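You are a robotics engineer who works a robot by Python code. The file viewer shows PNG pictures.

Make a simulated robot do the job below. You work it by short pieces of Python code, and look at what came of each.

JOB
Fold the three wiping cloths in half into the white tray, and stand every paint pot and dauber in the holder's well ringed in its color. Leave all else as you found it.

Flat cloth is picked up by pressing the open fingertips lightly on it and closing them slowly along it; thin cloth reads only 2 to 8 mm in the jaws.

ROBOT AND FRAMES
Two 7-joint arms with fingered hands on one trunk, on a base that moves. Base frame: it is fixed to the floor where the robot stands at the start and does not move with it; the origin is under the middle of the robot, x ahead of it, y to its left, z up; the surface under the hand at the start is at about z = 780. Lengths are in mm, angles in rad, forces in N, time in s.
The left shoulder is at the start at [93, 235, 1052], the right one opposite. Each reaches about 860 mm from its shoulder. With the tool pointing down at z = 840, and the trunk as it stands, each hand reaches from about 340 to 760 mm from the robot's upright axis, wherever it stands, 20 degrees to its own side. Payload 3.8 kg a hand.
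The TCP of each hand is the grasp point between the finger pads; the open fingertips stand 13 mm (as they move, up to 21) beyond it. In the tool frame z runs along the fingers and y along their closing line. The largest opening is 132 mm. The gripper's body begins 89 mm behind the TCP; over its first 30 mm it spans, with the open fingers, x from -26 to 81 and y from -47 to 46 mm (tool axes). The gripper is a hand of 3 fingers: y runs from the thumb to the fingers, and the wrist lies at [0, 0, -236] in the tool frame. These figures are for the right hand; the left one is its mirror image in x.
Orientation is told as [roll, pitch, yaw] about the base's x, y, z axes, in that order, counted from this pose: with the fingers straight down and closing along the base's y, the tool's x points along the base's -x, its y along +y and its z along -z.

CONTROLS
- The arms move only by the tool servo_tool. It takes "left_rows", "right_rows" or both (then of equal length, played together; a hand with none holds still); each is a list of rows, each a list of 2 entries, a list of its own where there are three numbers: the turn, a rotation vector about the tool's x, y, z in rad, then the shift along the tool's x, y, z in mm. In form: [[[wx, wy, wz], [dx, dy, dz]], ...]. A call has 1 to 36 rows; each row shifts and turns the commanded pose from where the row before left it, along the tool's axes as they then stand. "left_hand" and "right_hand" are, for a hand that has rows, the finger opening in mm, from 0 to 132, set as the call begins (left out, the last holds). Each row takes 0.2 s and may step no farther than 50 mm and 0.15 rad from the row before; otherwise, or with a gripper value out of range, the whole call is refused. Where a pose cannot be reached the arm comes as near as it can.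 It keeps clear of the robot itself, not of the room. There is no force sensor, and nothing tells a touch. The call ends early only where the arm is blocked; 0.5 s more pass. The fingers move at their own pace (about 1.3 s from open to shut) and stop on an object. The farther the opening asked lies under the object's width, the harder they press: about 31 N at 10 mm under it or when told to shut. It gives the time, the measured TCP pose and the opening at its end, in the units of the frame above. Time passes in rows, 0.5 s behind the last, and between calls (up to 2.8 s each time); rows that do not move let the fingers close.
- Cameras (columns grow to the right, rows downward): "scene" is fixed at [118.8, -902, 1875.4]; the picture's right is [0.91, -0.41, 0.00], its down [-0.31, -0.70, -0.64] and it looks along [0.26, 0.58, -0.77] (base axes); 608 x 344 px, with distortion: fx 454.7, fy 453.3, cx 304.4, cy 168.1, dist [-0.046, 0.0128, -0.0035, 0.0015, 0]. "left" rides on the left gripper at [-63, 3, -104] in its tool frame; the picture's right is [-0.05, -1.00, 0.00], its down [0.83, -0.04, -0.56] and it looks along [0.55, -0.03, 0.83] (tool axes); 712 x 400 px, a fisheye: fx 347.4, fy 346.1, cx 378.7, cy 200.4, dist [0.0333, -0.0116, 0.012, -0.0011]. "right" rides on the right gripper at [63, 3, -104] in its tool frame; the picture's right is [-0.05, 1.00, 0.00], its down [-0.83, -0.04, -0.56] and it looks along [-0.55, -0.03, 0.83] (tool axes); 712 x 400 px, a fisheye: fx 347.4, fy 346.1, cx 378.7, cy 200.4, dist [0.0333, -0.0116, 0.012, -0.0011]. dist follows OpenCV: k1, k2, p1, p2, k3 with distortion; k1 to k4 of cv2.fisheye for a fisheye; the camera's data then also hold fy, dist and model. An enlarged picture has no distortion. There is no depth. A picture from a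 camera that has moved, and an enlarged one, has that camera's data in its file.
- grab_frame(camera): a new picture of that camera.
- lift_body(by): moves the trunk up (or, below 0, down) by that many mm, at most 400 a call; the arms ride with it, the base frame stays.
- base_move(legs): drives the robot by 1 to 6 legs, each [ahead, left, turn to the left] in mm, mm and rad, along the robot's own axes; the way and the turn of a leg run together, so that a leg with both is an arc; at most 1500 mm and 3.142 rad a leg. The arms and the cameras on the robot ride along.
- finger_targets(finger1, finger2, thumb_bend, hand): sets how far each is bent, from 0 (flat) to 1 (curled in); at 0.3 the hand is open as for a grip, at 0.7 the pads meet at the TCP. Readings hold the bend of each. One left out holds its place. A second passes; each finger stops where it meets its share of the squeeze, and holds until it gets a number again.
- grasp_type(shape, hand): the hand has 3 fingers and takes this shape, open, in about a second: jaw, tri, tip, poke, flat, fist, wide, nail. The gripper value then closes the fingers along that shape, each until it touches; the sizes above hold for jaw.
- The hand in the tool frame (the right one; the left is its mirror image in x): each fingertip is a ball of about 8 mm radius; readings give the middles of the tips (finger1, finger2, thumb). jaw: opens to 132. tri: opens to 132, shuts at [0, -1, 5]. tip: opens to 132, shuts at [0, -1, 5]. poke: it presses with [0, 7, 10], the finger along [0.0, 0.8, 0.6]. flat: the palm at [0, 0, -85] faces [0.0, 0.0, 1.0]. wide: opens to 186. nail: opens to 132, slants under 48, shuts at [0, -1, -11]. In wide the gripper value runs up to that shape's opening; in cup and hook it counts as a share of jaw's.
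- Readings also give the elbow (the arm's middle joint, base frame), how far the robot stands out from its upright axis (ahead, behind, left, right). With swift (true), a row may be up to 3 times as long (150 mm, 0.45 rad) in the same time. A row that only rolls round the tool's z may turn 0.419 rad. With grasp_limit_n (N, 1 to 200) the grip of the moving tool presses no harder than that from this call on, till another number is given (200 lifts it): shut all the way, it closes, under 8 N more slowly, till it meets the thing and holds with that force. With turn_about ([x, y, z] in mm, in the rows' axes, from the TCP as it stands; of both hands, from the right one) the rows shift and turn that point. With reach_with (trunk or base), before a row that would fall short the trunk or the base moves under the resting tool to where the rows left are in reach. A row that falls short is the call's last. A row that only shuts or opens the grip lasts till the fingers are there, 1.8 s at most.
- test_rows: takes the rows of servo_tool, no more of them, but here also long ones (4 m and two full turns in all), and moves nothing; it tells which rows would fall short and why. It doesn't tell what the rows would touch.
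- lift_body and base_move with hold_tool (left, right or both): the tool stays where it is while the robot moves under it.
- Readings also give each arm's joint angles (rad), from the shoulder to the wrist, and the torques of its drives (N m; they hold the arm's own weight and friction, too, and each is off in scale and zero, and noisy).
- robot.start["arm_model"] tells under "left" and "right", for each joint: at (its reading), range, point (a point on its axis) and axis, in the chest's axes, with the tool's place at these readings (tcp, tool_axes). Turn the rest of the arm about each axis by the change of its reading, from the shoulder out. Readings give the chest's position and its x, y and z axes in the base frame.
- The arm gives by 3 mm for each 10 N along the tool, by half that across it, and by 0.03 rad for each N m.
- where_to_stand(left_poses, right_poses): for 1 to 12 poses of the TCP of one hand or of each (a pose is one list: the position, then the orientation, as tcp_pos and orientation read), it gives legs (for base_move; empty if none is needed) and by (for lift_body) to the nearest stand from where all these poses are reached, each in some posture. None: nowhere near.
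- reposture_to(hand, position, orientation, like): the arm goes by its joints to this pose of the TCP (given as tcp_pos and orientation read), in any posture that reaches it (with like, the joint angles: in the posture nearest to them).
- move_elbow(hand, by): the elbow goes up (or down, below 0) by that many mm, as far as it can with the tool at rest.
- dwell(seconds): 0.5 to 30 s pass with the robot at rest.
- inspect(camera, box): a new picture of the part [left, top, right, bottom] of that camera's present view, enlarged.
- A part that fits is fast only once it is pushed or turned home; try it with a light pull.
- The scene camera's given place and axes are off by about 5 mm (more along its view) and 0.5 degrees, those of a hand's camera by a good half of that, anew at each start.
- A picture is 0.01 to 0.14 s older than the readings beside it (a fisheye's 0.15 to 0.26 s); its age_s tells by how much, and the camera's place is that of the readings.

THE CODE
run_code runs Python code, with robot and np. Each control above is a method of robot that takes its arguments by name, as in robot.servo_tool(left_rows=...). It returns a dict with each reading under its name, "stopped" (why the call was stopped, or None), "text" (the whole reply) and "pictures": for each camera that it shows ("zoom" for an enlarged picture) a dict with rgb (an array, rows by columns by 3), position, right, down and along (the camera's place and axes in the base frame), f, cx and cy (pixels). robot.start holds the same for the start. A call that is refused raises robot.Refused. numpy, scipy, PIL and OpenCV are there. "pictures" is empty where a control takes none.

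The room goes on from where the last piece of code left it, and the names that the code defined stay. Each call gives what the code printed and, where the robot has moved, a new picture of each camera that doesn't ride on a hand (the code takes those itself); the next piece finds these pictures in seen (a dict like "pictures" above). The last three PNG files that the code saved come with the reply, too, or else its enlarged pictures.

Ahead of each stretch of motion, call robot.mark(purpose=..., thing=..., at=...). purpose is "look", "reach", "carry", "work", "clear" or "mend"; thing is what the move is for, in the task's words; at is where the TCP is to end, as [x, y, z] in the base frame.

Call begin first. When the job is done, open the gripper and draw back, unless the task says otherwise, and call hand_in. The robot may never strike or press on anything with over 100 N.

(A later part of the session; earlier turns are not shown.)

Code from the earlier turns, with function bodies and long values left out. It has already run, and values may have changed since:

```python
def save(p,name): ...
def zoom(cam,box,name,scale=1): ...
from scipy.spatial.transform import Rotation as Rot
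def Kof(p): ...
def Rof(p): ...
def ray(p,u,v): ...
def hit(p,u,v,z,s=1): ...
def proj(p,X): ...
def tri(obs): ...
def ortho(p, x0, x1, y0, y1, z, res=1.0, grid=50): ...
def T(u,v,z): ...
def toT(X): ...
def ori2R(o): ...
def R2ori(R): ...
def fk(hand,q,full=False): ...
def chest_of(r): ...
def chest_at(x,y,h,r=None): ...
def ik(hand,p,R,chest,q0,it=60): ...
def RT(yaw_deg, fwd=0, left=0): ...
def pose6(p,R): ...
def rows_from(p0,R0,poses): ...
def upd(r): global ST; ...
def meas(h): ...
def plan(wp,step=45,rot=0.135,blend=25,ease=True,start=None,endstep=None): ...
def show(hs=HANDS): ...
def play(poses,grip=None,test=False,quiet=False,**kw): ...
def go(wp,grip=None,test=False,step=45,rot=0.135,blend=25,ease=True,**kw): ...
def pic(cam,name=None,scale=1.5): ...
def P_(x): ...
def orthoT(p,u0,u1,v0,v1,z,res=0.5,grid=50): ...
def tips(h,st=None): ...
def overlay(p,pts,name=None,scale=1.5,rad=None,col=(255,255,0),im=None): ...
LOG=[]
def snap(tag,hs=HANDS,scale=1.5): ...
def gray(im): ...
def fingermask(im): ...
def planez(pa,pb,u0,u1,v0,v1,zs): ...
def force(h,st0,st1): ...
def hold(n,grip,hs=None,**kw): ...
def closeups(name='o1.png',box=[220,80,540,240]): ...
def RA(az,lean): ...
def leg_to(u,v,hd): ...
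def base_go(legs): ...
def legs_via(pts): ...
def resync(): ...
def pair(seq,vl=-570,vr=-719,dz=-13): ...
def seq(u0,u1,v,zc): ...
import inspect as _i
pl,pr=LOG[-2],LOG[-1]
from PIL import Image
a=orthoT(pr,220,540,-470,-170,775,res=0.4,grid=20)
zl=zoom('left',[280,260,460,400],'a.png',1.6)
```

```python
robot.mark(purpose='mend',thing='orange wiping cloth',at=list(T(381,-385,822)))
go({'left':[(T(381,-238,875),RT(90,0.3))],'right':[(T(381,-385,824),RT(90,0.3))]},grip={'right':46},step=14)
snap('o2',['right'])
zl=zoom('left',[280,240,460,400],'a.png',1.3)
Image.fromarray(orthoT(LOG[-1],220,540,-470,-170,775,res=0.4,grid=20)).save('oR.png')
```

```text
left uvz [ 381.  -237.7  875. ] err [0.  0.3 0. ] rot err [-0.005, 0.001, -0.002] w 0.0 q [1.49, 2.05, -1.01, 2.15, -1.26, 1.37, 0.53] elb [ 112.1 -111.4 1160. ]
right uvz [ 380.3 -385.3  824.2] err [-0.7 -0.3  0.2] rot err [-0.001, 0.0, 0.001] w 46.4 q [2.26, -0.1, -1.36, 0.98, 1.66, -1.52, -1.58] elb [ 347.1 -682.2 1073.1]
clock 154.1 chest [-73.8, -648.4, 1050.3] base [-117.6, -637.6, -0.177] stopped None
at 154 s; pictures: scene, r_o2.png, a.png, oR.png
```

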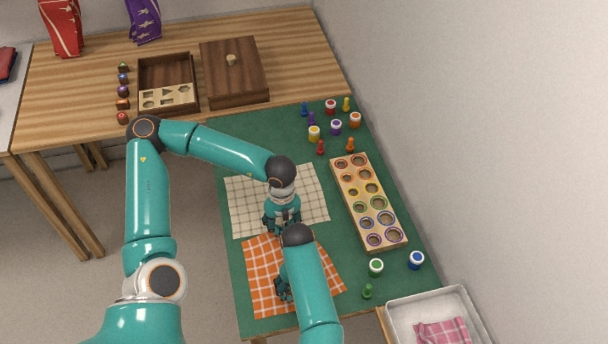

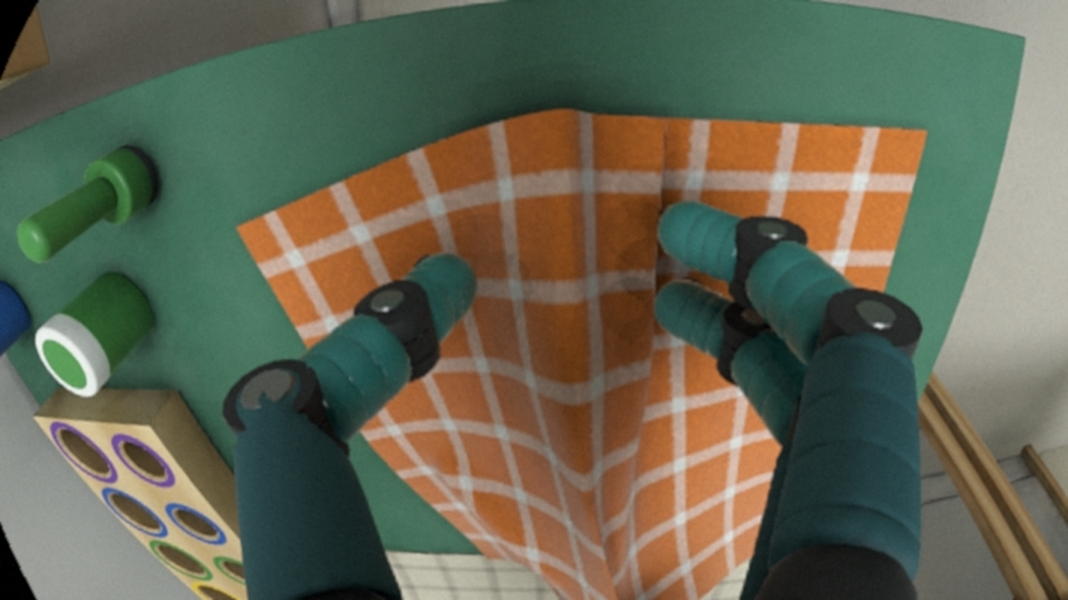

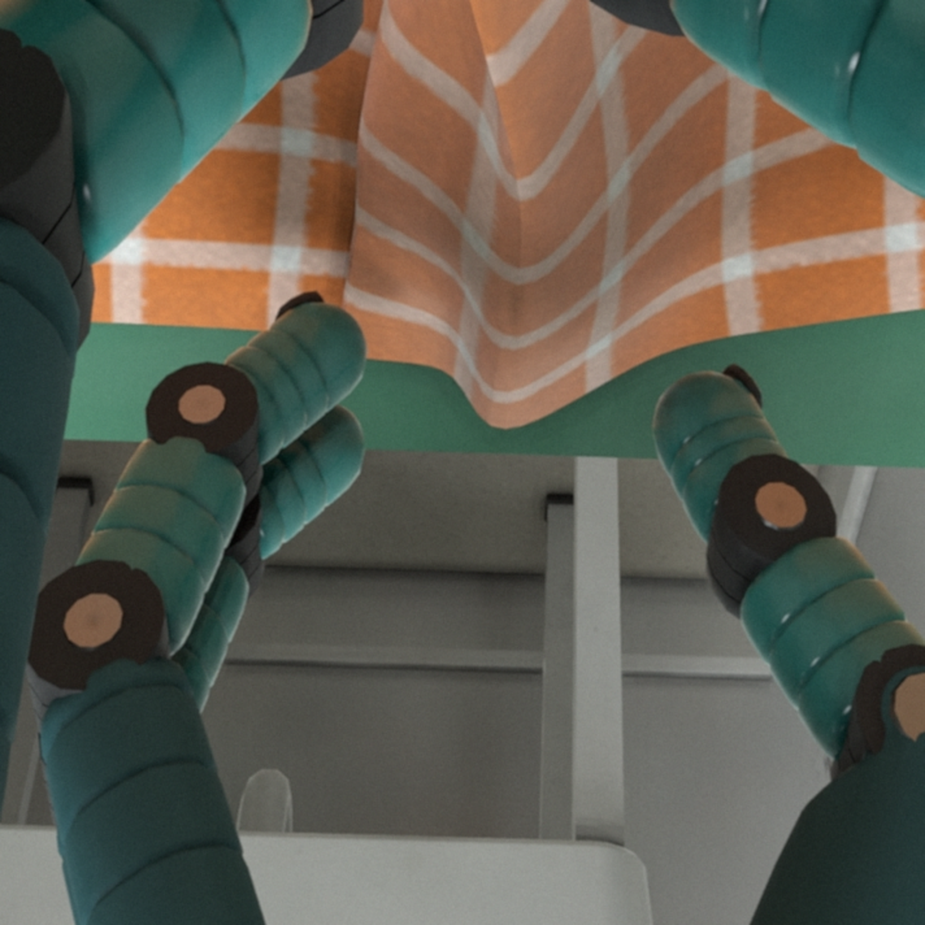

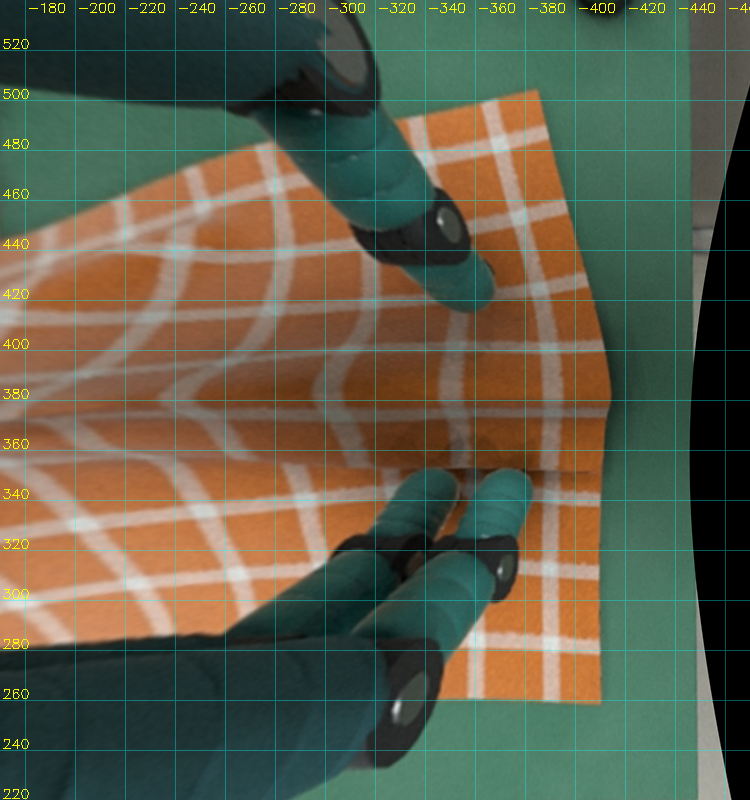

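```python
robot.mark(purpose='reach',thing='orange wiping cloth',at=list(T(379,-378,795.5)))
go({'right':[(T(379,-378,795.5),RT(90,0.3))]},grip={'right':38},step=14)
hold(9,{'right':0},grasp_limit_n=7.5)
snap('o3',['right'])
zl=zoom('left',[280,240,460,400],'a.png',1.3)
```

```text
right uvz [ 377.5 -378.4  794.8] err [-1.5 -0.4 -0.7] rot err [-0.001, 0.0, 0.001] w 38.1 q [2.22, -0.14, -1.39, 0.94, 1.62, -1.49, -1.59] elb [ 340.6 -674.3 1055.1]
clock 155.4 chest [-73.8, -648.4, 1050.3] base [-117.6, -637.6, -0.177] stopped None
right uvz [ 377.9 -378.4  795.7] err [-1.1 -0.4  0.2] rot err [-0.001, 0.0, 0.001] w 0.0 q [2.22, -0.14, -1.38, 0.94, 1.62, -1.49, -1.59] elb [ 340.7 -674.4 1056.1]
clock 157.8 chest [-73.8, -648.4, 1050.3] base [-117.6, -637.6, -0.177] stopped None
at 158 s; pictures: scene, r_o3.png, a.png
```

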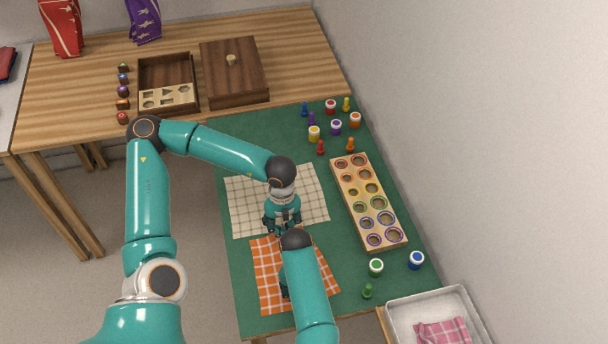

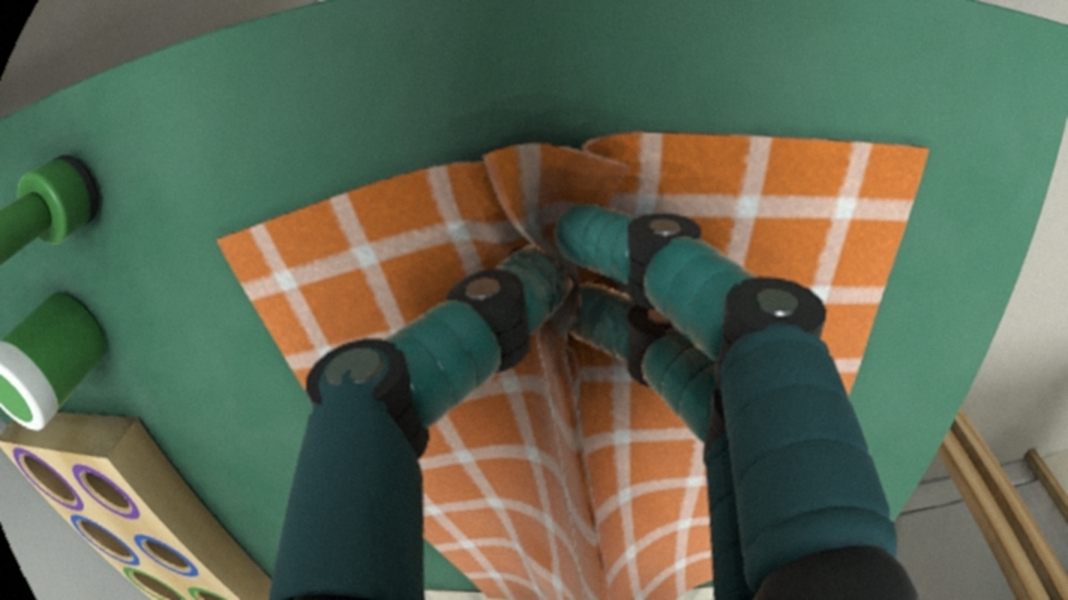

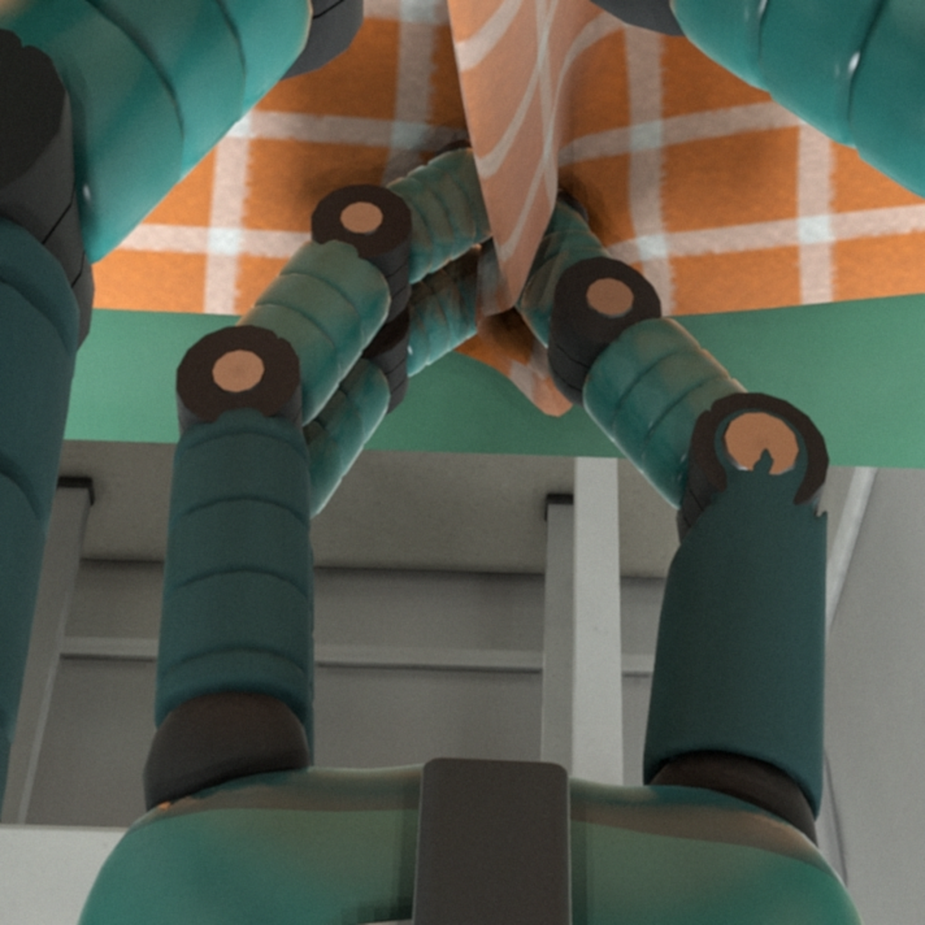

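```python
robot.mark(purpose='carry',thing='orange wiping cloth',at=list(T(385,-250,985)))
wp={'left':[(T(381,-236,895),RT(90,0.3)),(T(383,-240,930),RT(90,0.3)),(T(390,-255,985),RT(90,3))],
    'right':[(T(377,-383,865),RT(90,0.3)),(T(377,-390,924),RT(90,0.3)),(T(383,-405,982),RT(90,3))]}
if go(wp,test=True,step=[18,26,30]):
    go(wp,step=[18,26,30])
    snap('o4',['left','right'])
    zoom('scene',[200,180,400,344],'a.png',1.3)
```

```text
10 rows: every row is in reach
left uvz [ 389.9 -254.6  985.3] err [-0.1  0.4  0.3] rot err [-0.003, 0.002, -0.001] w 0.0 q [1.72, 2.0, -0.84, 2.06, -1.14, 1.7, 0.6] elb [ 123.2 -111.3 1158. ]
right uvz [ 381.8 -404.5  981.9] err [-1.2  0.5 -0.1] rot err [-0.004, 0.002, 0.001] w 0.0 q [2.51, 0.02, -1.18, 0.99, 1.77, -1.74, -1.59] elb [ 338.7 -696.  1161. ]
clock 160.5 chest [-73.7, -648.1, 1049.8] base [-117.6, -637.6, -0.177] stopped None
at 162 s; pictures: scene, l_o4.png, r_o4.png, a.png
```

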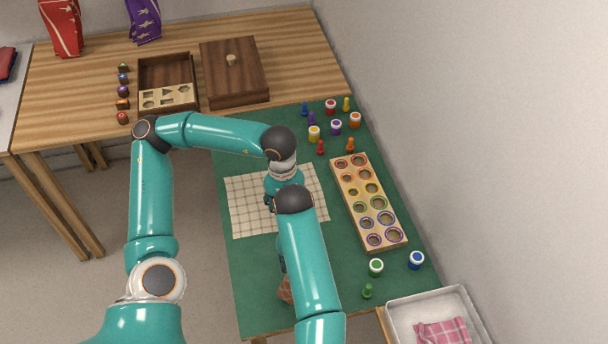

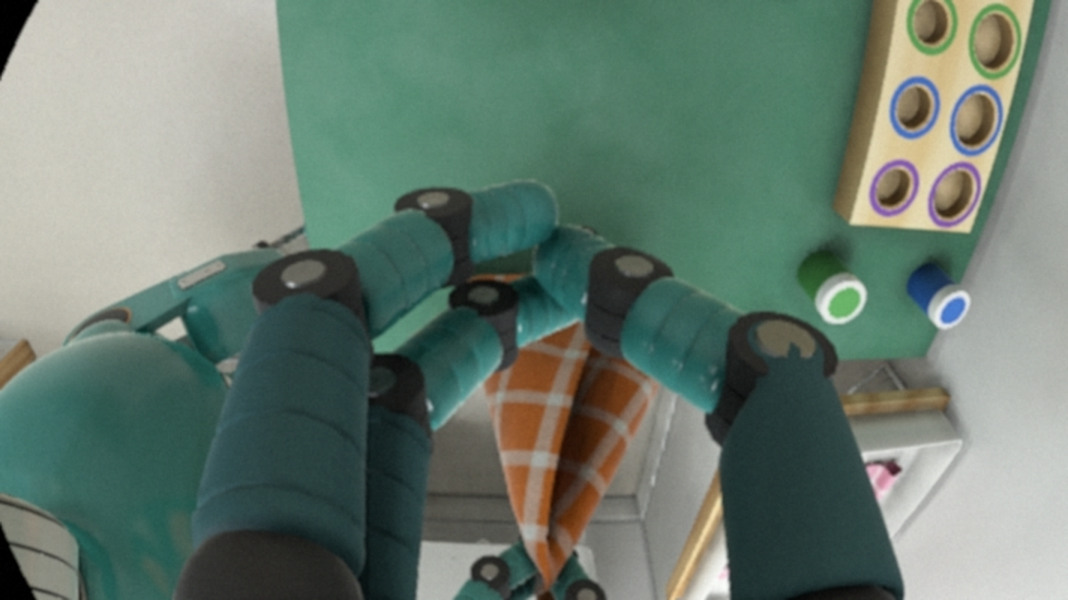

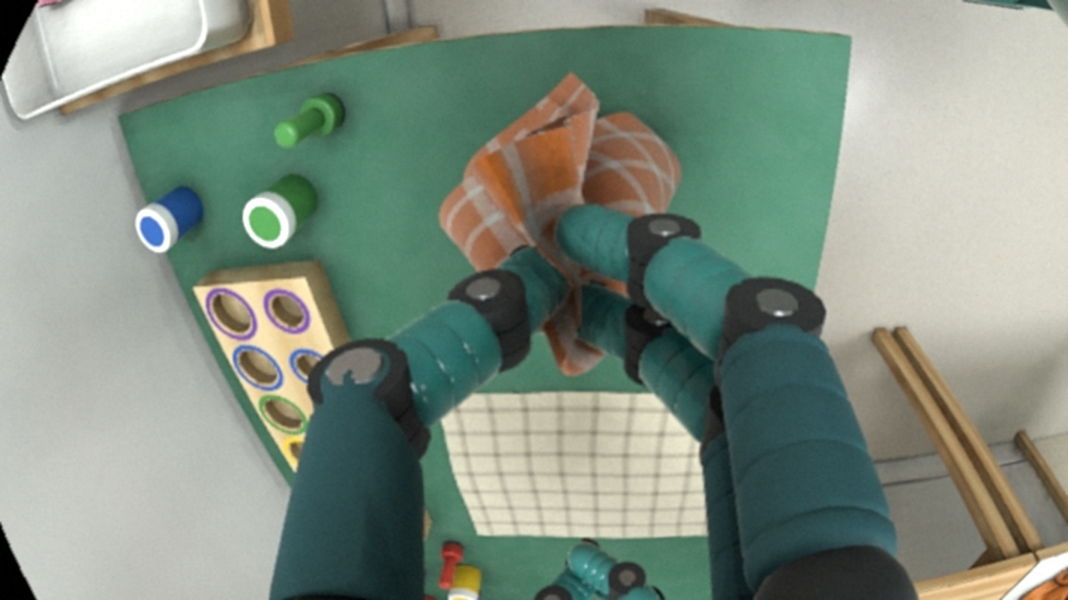

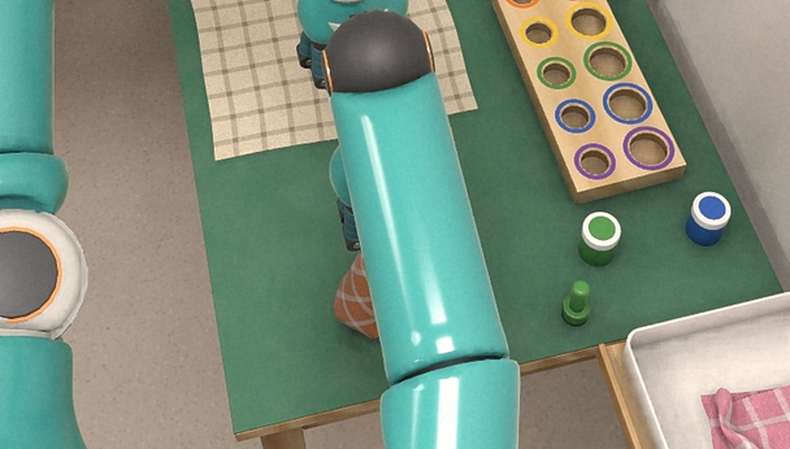

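```python
zl=zoom('left',[270,150,490,400],'a.png',1.5)
zr=zoom('right',[260,30,500,270],'b.png',1.5)
```

```text
at 163 s; pictures: a.png, b.png
```

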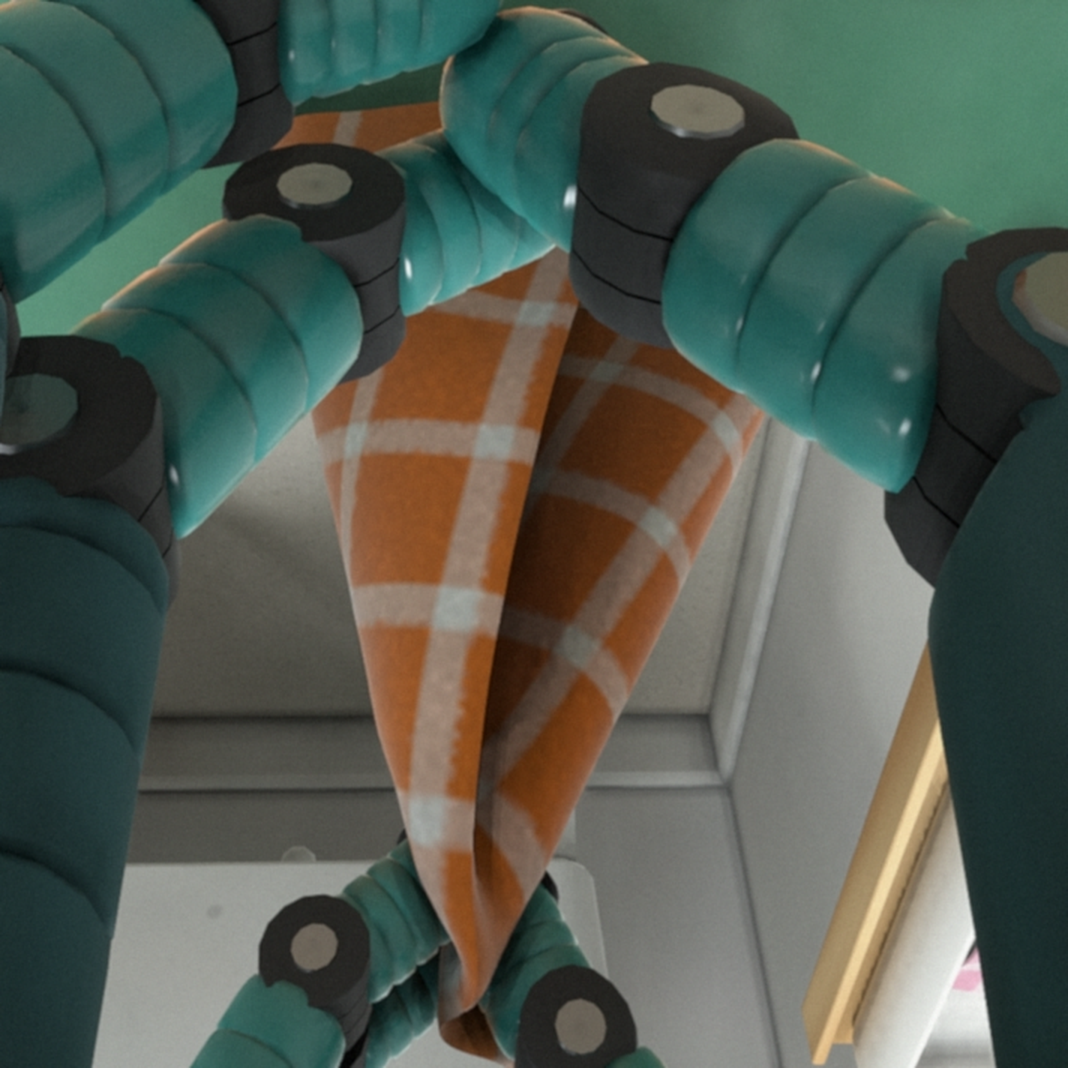

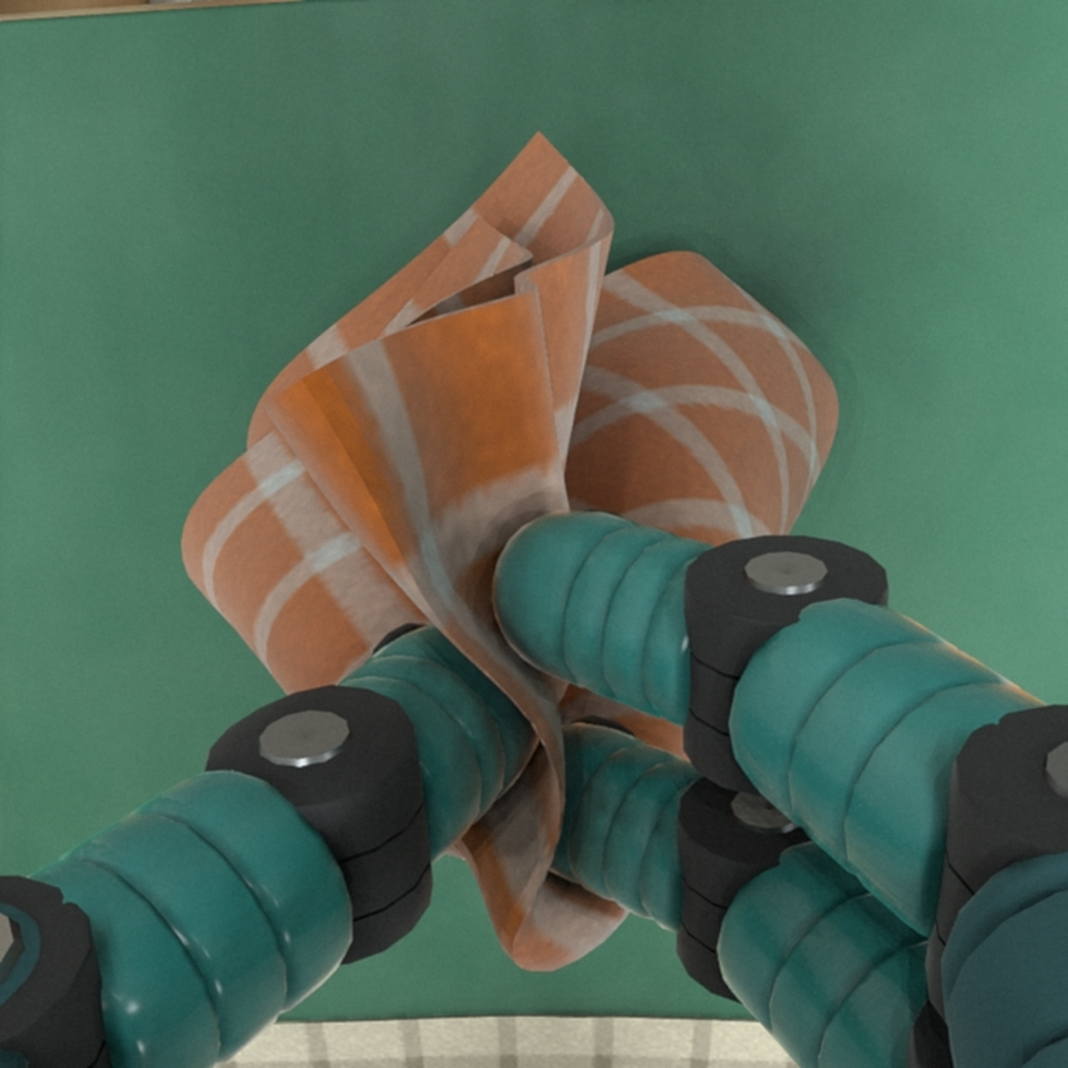

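```python
print([j['range'] for j in robot.start['arm_model']['left']['joints']] if 'joints' in robot.start['arm_model']['left'] else robot.start['arm_model']['left'].keys())
for lt in (-30,-45,-60):
  for p in [(385,-380,830),(385,-380,870),(400,-480,880),(400,-560,900)]:
    print(lt,p,end=' ')
    try: go({'left':[(T(*p),RT(90,0,lt))]},test=True)
    except Exception as e: print(e)
```

```text
dict_keys(['at', 'range', 'point', 'axis', 'slides', 'tcp', 'tool_axes'])
-30 (385, -380, 830) 6 rows: every row is in reach
-30 (385, -380, 870) 6 rows: every row is in reach
-30 (400, -480, 880) 8 rows: left hand would fall short: row 6, 7, 8 (row 6: the arm would meet the other arm; short by 27.0 mm and 0.052 rad; the last pose is in reach with the trunk moved by 100.0 mm; with reach_with the robot looks for a place from which the rows are in reach)
left fingertips at the last pose, as now bent (base frame): [[295.0, -533.0, 871.0], [300.0, -556.0, 882.0], [305.0, -545.0, 878.0]]
-30 (400, -560, 900) 9 rows: left hand would fall short: row 4, 5, 6, 7, 8, 9 (row 4: the arm would meet the other arm; short by 8.0 mm and 0.017 rad; the last pose is in reach with the trunk moved by 100.0 mm; with reach_with the robot looks for a place from which the rows are in reach)
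left fingertips at the last pose, as now bent (base frame): [[281.0, -612.0, 892.0], [285.0, -635.0, 902.0], [291.0, -624.0, 898.0]]
-45 (385, -380, 830) 8 rows: every row is in reach
-45 (385, -380, 870) 8 rows: every row is in reach
-45 (400, -480, 880) 8 rows: every row is in reach
-45 (400, -560, 900) 9 rows: left hand would fall short: row 6, 7, 8, 9 (row 6: the arm would meet the other arm; short by 43.0 mm and 0.105 rad; the last pose is in reach with the trunk moved by 100.0 mm; with reach_with the robot looks for a place from which the rows are in reach)
left fingertips at the last pose, as now bent (base frame): [[280.0, -614.0, 890.0], [286.0, -634.0, 905.0], [291.0, -624.0, 899.0]]
-60 (385, -380, 830) 10 rows: every row is in reach
-60 (385, -380, 870) 10 rows: every row is in reach
-60 (400, -480, 880) 10 rows: every row is in reach
-60 (400, -560, 900) 10 rows: left hand would fall short: row 9, 10 (row 9: the arm would meet the other arm; short by 22.0 mm and 0.07 rad; the last pose is in reach with the trunk moved by 50.0 mm; with reach_with the robot looks for a place from which the rows are in reach)
left fingertips at the last pose, as now bent (base frame): [[280.0, -618.0, 888.0], [286.0, -633.0, 908.0], [291.0, -625.0, 899.0]]
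at 163 s; pictures: scene
```

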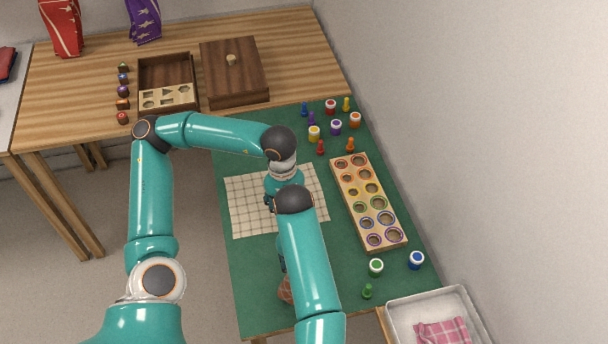

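```python
robot.mark(purpose='mend',thing='orange wiping cloth',at=list(T(392,-335,885)))
wp={'left':[(T(392,-335,885),RT(90,0,-58))],'right':[(T(383,-420,1035),RT(90,3))]}
if go(wp,test=True):
    go(wp,grip={'left':50},grasp_limit_n=7.5)
    snap('o5',['left','right'])
```

```text
10 rows: every row is in reach
left uvz [ 392.3 -334.6  884.6] err [ 0.3  0.4 -0.4] rot err [-0.002, -0.003, 0.004] w 49.4 q [1.5, 2.0, -1.42, 1.88, -0.21, 1.15, -0.33] elb [ 123.3 -105.3 1140.9]
right uvz [ 382.1 -420.1 1034.7] err [-0.9 -0.1 -0.3] rot err [-0.003, 0.001, 0.001] w 0.0 q [2.58, 0.06, -1.14, 0.96, 1.82, -1.82, -1.62] elb [ 332.  -705.1 1189.9]
clock 165.0 chest [-73.9, -648.3, 1050.5] base [-117.6, -637.6, -0.177] stopped None
at 166 s; pictures: scene, l_o5.png, r_o5.png
```

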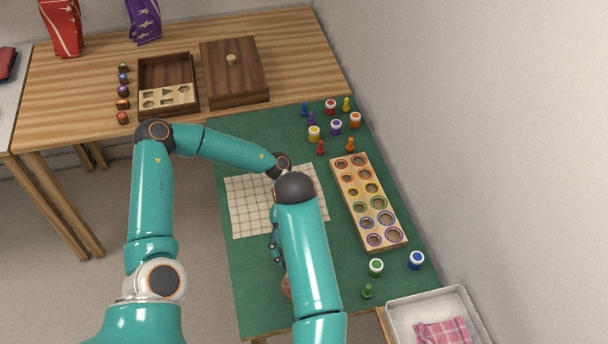

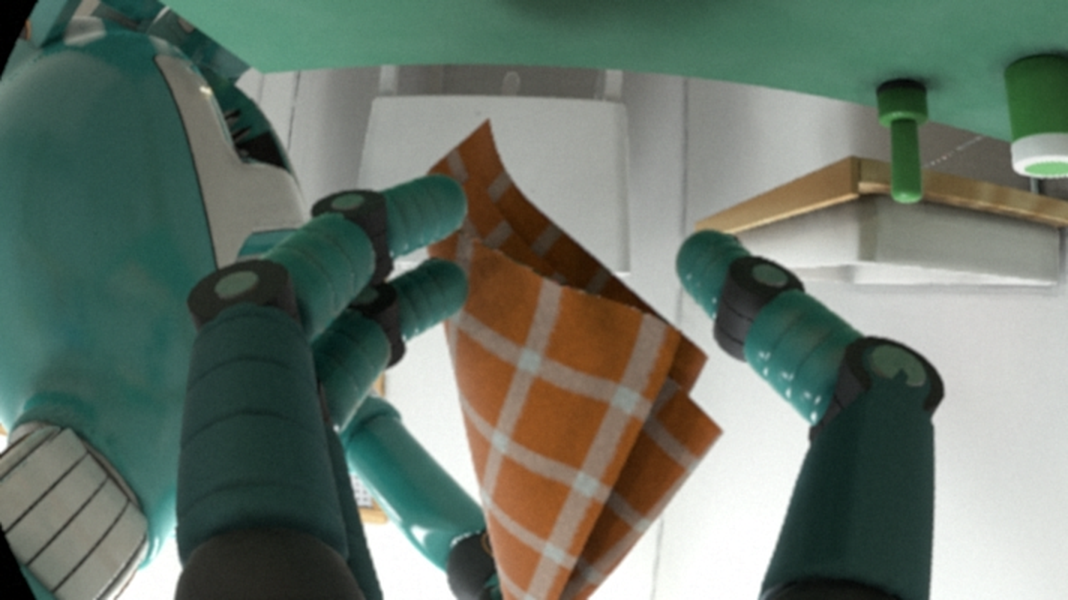

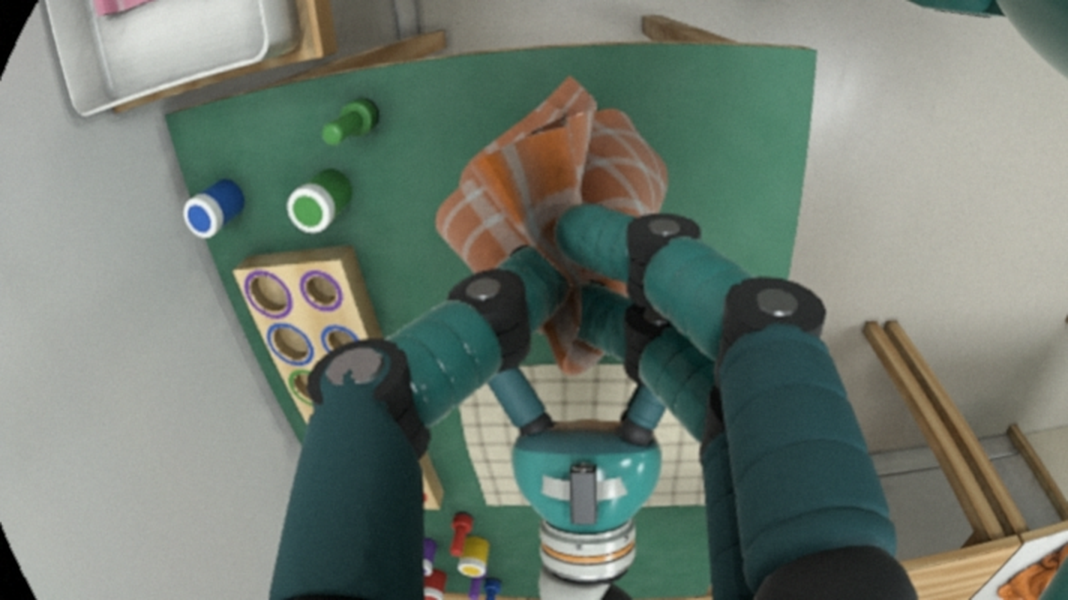

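```python
zl=zoom('left',[270,70,510,400],'a.png',1.6)
zs=zoom('scene',[250,230,350,330],'b.png',1.5)
print(zl['position'],zl['f'],toT(np.array(zl['position'])))
```

```text
[ 341.3 -279.2  885.9] 653.7 [ 386.5 -212.3  885.9]
at 170 s; pictures: a.png, b.png
```

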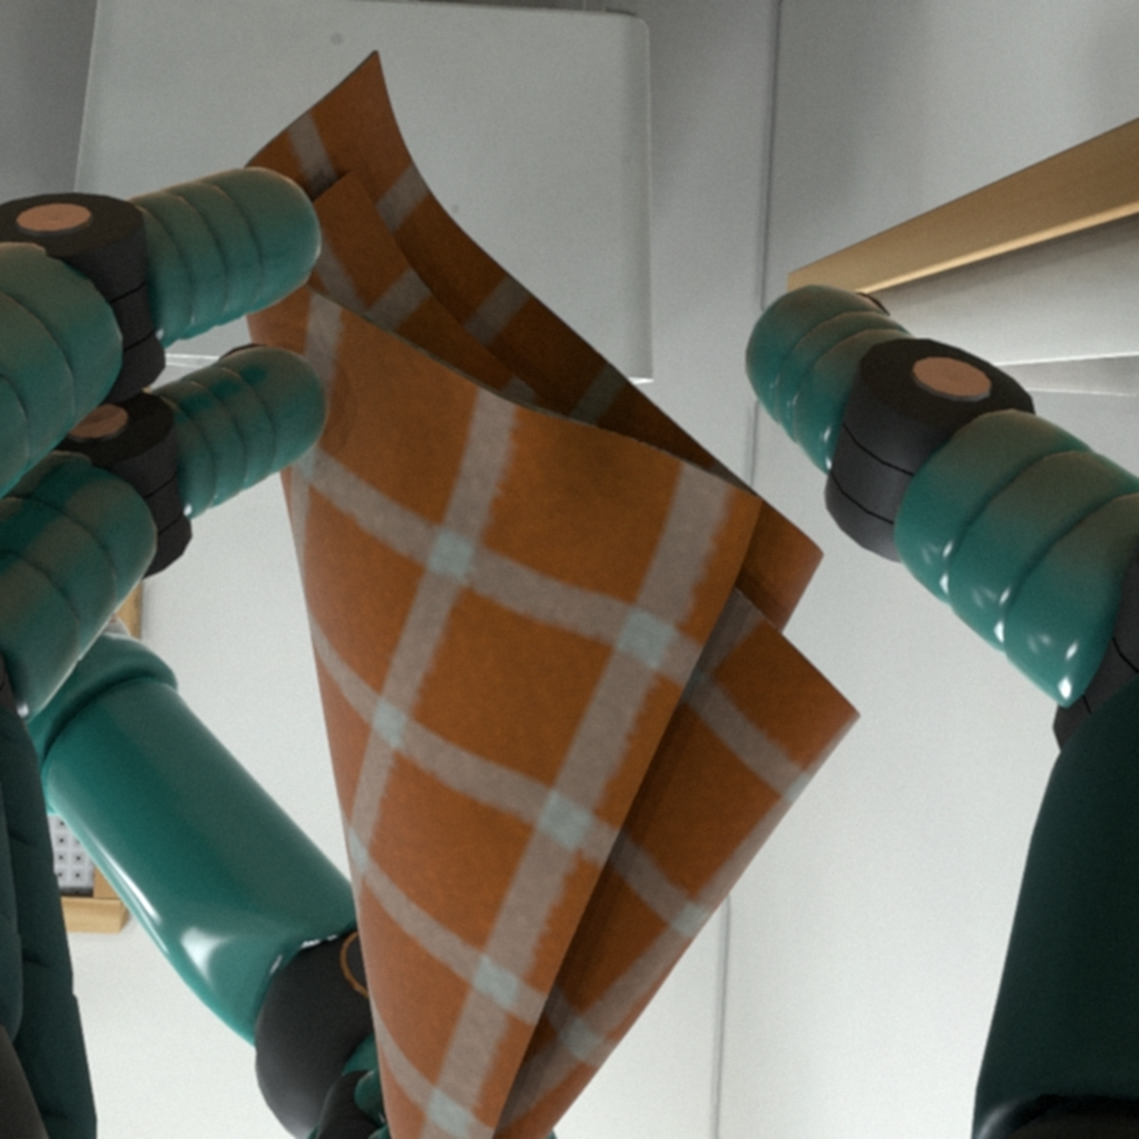

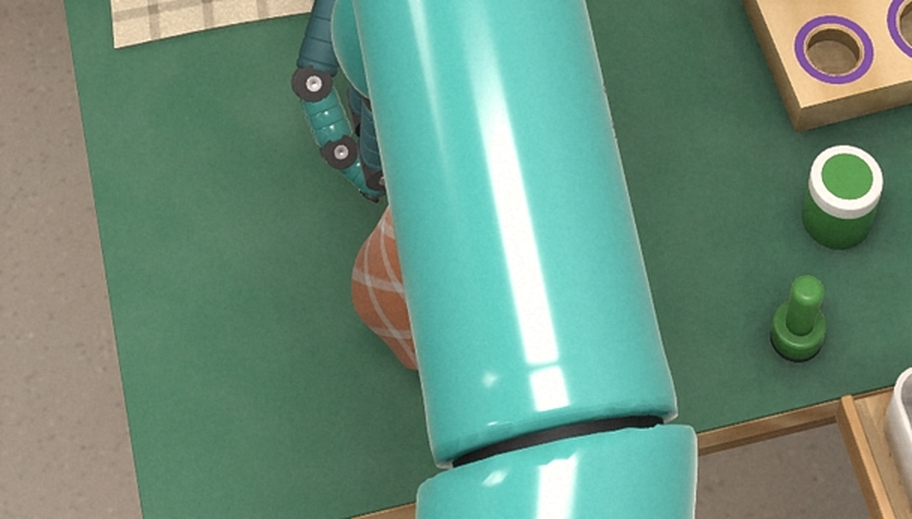

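```python
from scipy.optimize import least_squares
def depth_fit(p,pts,edges,s=1.6,d0=160):
    names=list(pts); o=np.array(p['position'])
    D=np.array([ray(p,(pts[n][0]+.5)/s-.5,(pts[n][1]+.5)/s-.5) for n in names]); D/=np.linalg.norm(D,axis=1)[:,None]
    ix={n:i for i,n in enumerate(names)}
    f=lambda d:[np.linalg.norm(D[ix[a]]*d[ix[a]]-D[ix[b]]*d[ix[b]])-L for a,b,L in edges]
    best=None
    rng=np.random.default_rng(0); sols=[]
    for k in range(30):
        r=least_squares(f,d0+rng.normal(0,15,len(names))); sols.append((r.cost,r.x))
    sols.sort(key=lambda x:x[0])
    return [(round(c,2),{n:np.round(toT(o+D[i]*x[i])).astype(int).tolist() for i,n in enumerate(names)}) for c,x in sols]
pts=dict(A0=(706,474),A1=(648,640),A2=(566,820),A3=(497,982),A4=(450,1118),B0=(495,398),B1=(452,556),B2=(388,725),B3=(358,862),C0=(323,298),C1=(310,465))
e=25
edges=[('A1','A2',30),('A2','A3',30),('A3','A4',30),('A1','A4',89.8),('B1','B2',30),('B2','B3',30),('A1','B1',29.7),('A2','B2',29.3),('A3','B3',28.5),('A1','B2',42),('A2','B1',42),('A2','B3',41.5),('A3','B2',41.5),('A0','B0',29.8),('B0','C0',29.5),('B1','C1',29),('A0','A1',e),('B0','B1',e),('C0','C1',e),('A0','B1',38.8),('A1','B0',38.8),('A0','A2',55)]
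S=depth_fit(zl,pts,edges)
seen_=set()
for c,x in S:
    if c not in seen_: print(c,x); seen_.add(c)
    if len(seen_)>3: break
print([np.round(toT(t)).tolist() for t in tips('left')])
```

```text
2.82 {'A0': [414, -346, 895], 'A1': [409, -353, 918], 'A2': [399, -360, 946], 'A3': [390, -367, 974], 'A4': [384, -376, 1001], 'B0': [387, -349, 886], 'B1': [381, -360, 909], 'B2': [373, -368, 936], 'B3': [367, -381, 962], 'C0': [367, -328, 876], 'C1': [364, -343, 895]}
3.26 {'A0': [414, -345, 895], 'A1': [409, -353, 918], 'A2': [399, -359, 946], 'A3': [390, -366, 974], 'A4': [384, -376, 1001], 'B0': [387, -353, 886], 'B1': [381, -359, 909], 'B2': [373, -367, 935], 'B3': [367, -380, 962], 'C0': [362, -363, 873], 'C1': [359, -372, 897]}
3.72 {'A0': [414, -347, 895], 'A1': [409, -354, 918], 'A2': [399, -360, 946], 'A3': [390, -367, 974], 'A4': [384, -376, 1002], 'B0': [387, -351, 886], 'B1': [381, -361, 909], 'B2': [373, -368, 936], 'B3': [367, -381, 962], 'C0': [363, -357, 873], 'C1': [364, -344, 895]}
75.38 {'A0': [417, -358, 896], 'A1': [409, -358, 919], 'A2': [400, -368, 949], 'A3': [390, -359, 970], 'A4': [384, -373, 999], 'B0': [387, -358, 886], 'B1': [381, -366, 910], 'B2': [372, -372, 937], 'B3': [371, -345, 946], 'C0': [362, -361, 873], 'C1': [363, -349, 896]}
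[[359.0, -333.0, 871.0], [359.0, -346.0, 892.0], [426.0, -338.0, 883.0]]
at 170 s; pictures: none, as the robot has not moved
```

```python
wp={'right':[(T(428,-438,1030),RT(140,3))]}
robot.mark(purpose='mend',thing='orange wiping cloth',at=list(T(428,-438,1030)))
if go(wp,test=True):
    go(wp,rot=0.14)
    zl=zoom('left',[270,70,510,400],'a.png',1.6)
    snap('o6',['right'])
```

```text
8 rows: every row is in reach
right uvz [ 426.6 -438.2 1030. ] err [-1.4 -0.2  0. ] rot err [0.002, -0.002, 0.001] w 0.0 q [2.53, 0.1, -1.13, 0.9, 1.75, -1.84, -2.6] elb [ 345.3 -716.  1179. ]
clock 172.5 chest [-73.8, -648.4, 1050.0] base [-117.6, -637.7, -0.177] stopped None
at 173 s; pictures: scene, a.png, r_o6.png
```

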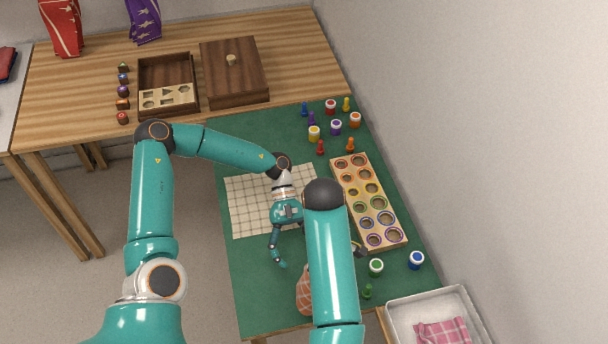

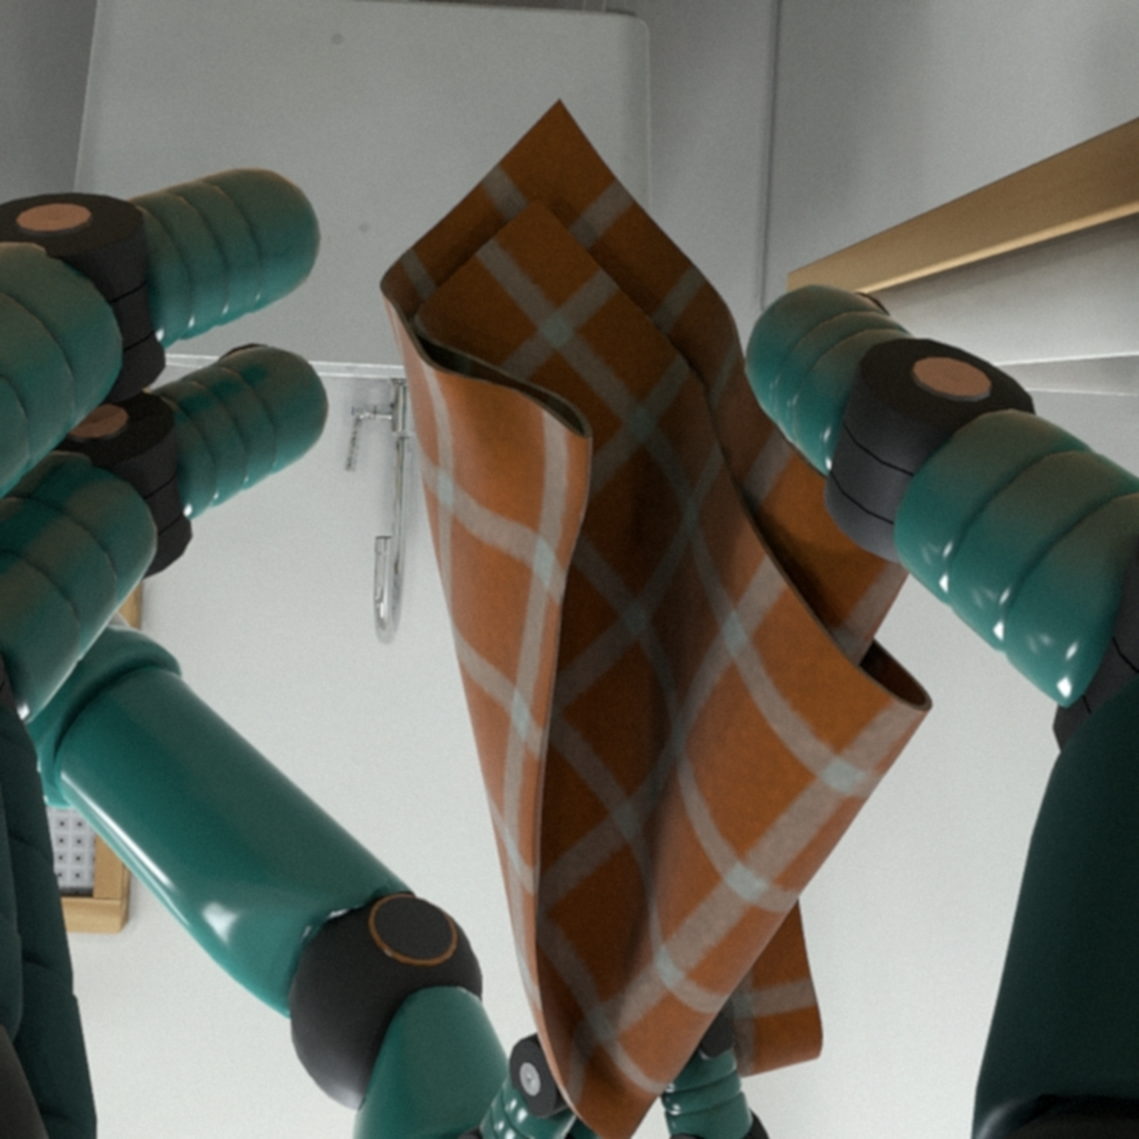

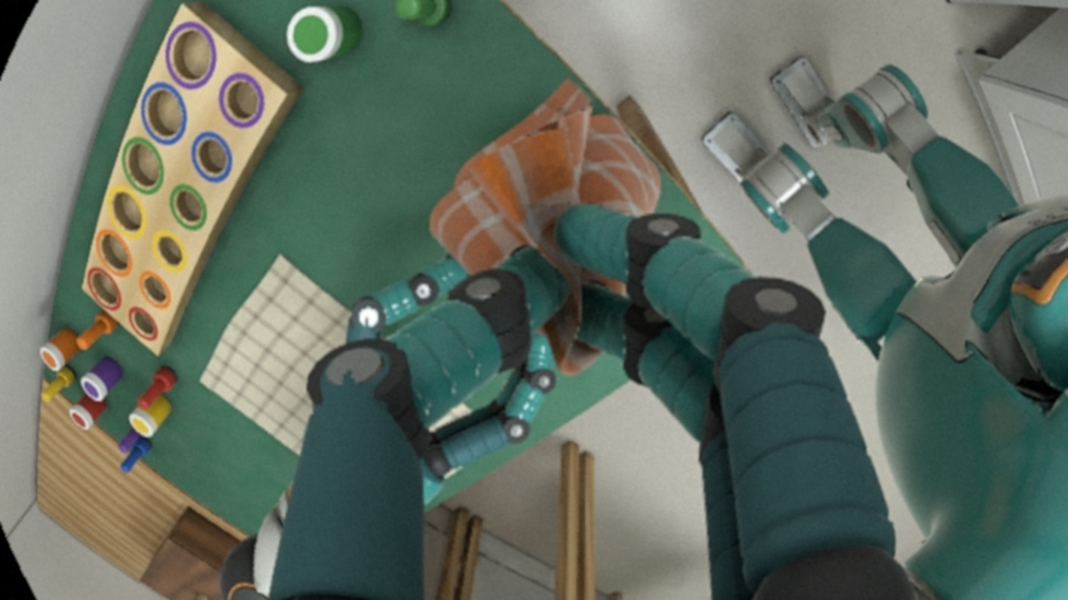

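```python
pts=dict(A0=(556,425),A1=(546,565),A2=(522,718),A3=(513,858),B0=(432,372),B1=(441,490))
old=dict(A0=(414,-346,895),A1=(409,-353,918),A2=(399,-360,946),A3=(390,-367,974),B0=(387,-350,886),B1=(381,-360,909))
g0=np.array([388,-432,1035.]); g1=np.array([433,-450,1030.]); Rz=Rot.from_euler('z',50,degrees=True).as_matrix()
o=toT(np.array(zl['position']))
for n in pts:
    X=g1+Rz@(np.array(old[n])-g0); d=toT(ray(zl,pts[n][0]/1.6,pts[n][1]/1.6)*1000)/1000; d/=np.linalg.norm(d)
    print(n,np.round(X),'on ray',np.round(o+d*((X-o)@d)))
edges=[('A1','A2',30),('A2','A3',30),('A1','A3',59.9),('A0','A1',25),('B0','B1',25),('A0','B0',29.7),('A1','B1',29.5)]
S=depth_fit(zl,pts,edges); seen_=set()
for c,x in S:
    if c not in seen_: print(c,x); seen_.add(c)
    if len(seen_)>3: break
for px,dd in (((930,705),175),((852,775),185),((590,440),150)):
    d=toT(ray(zl,px[0]/1.6,px[1]/1.6)*1000)/1000; d/=np.linalg.norm(d); print(px,np.round(o+d*dd))
```

```text
A0 [ 384. -375.  890.] on ray [ 396. -374.  890.]
A1 [ 386. -383.  913.] on ray [ 396. -383.  913.]
A2 [ 385. -395.  941.] on ray [ 394. -395.  942.]
A3 [ 384. -407.  969.] on ray [ 393. -405.  972.]
B0 [ 370. -398.  881.] on ray [ 375. -398.  882.]
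B1 [ 373. -409.  904.] on ray [ 377. -409.  904.]
0.01 {'A0': [388, -243, 887], 'A1': [390, -267, 895], 'A2': [390, -292, 911], 'A3': [390, -314, 931], 'B0': [386, -214, 886], 'B1': [385, -238, 888]}
0.02 {'A0': [385, -183, 885], 'A1': [386, -208, 885], 'A2': [385, -179, 876], 'A3': [384, -154, 860], 'B0': [386, -212, 886], 'B1': [385, -237, 888]}
9.62 {'A0': [398, -397, 890], 'A1': [396, -381, 913], 'A2': [393, -391, 941], 'A3': [393, -400, 970], 'B0': [376, -382, 882], 'B1': [378, -399, 903]}
(930, 705) [ 454. -367.  930.]
(852, 775) [ 447. -377.  945.]
(590, 440) [ 400. -361.  892.]
at 173 s; pictures: none, as the robot has not moved
```

```python
robot.mark(purpose='reach',thing='orange wiping cloth',at=list(T(391,-385,915)))
wp={'left':[(T(394,-358,922),RT(90,0,-58)),(T(391,-385,915),RT(90,0,-58))]}
if go(wp,test=True,step=22):
    go(wp,grip={'left':40},step=22)
    zl=zoom('left',[270,70,510,400],'a.png',1.6)
```

```text
5 rows: every row is in reach
left uvz [ 390.1 -384.7  915.7] err [-0.9  0.3  0.7] rot err [-0.0, -0.003, 0.005] w 40.0 q [1.54, 2.02, -1.32, 2.03, -0.24, 1.05, -0.15] elb [ 120.3 -106.8 1146.1]
clock 174.5 chest [-73.9, -648.3, 1050.0] base [-117.6, -637.6, -0.177] stopped None
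at 175 s; pictures: scene, a.png
```

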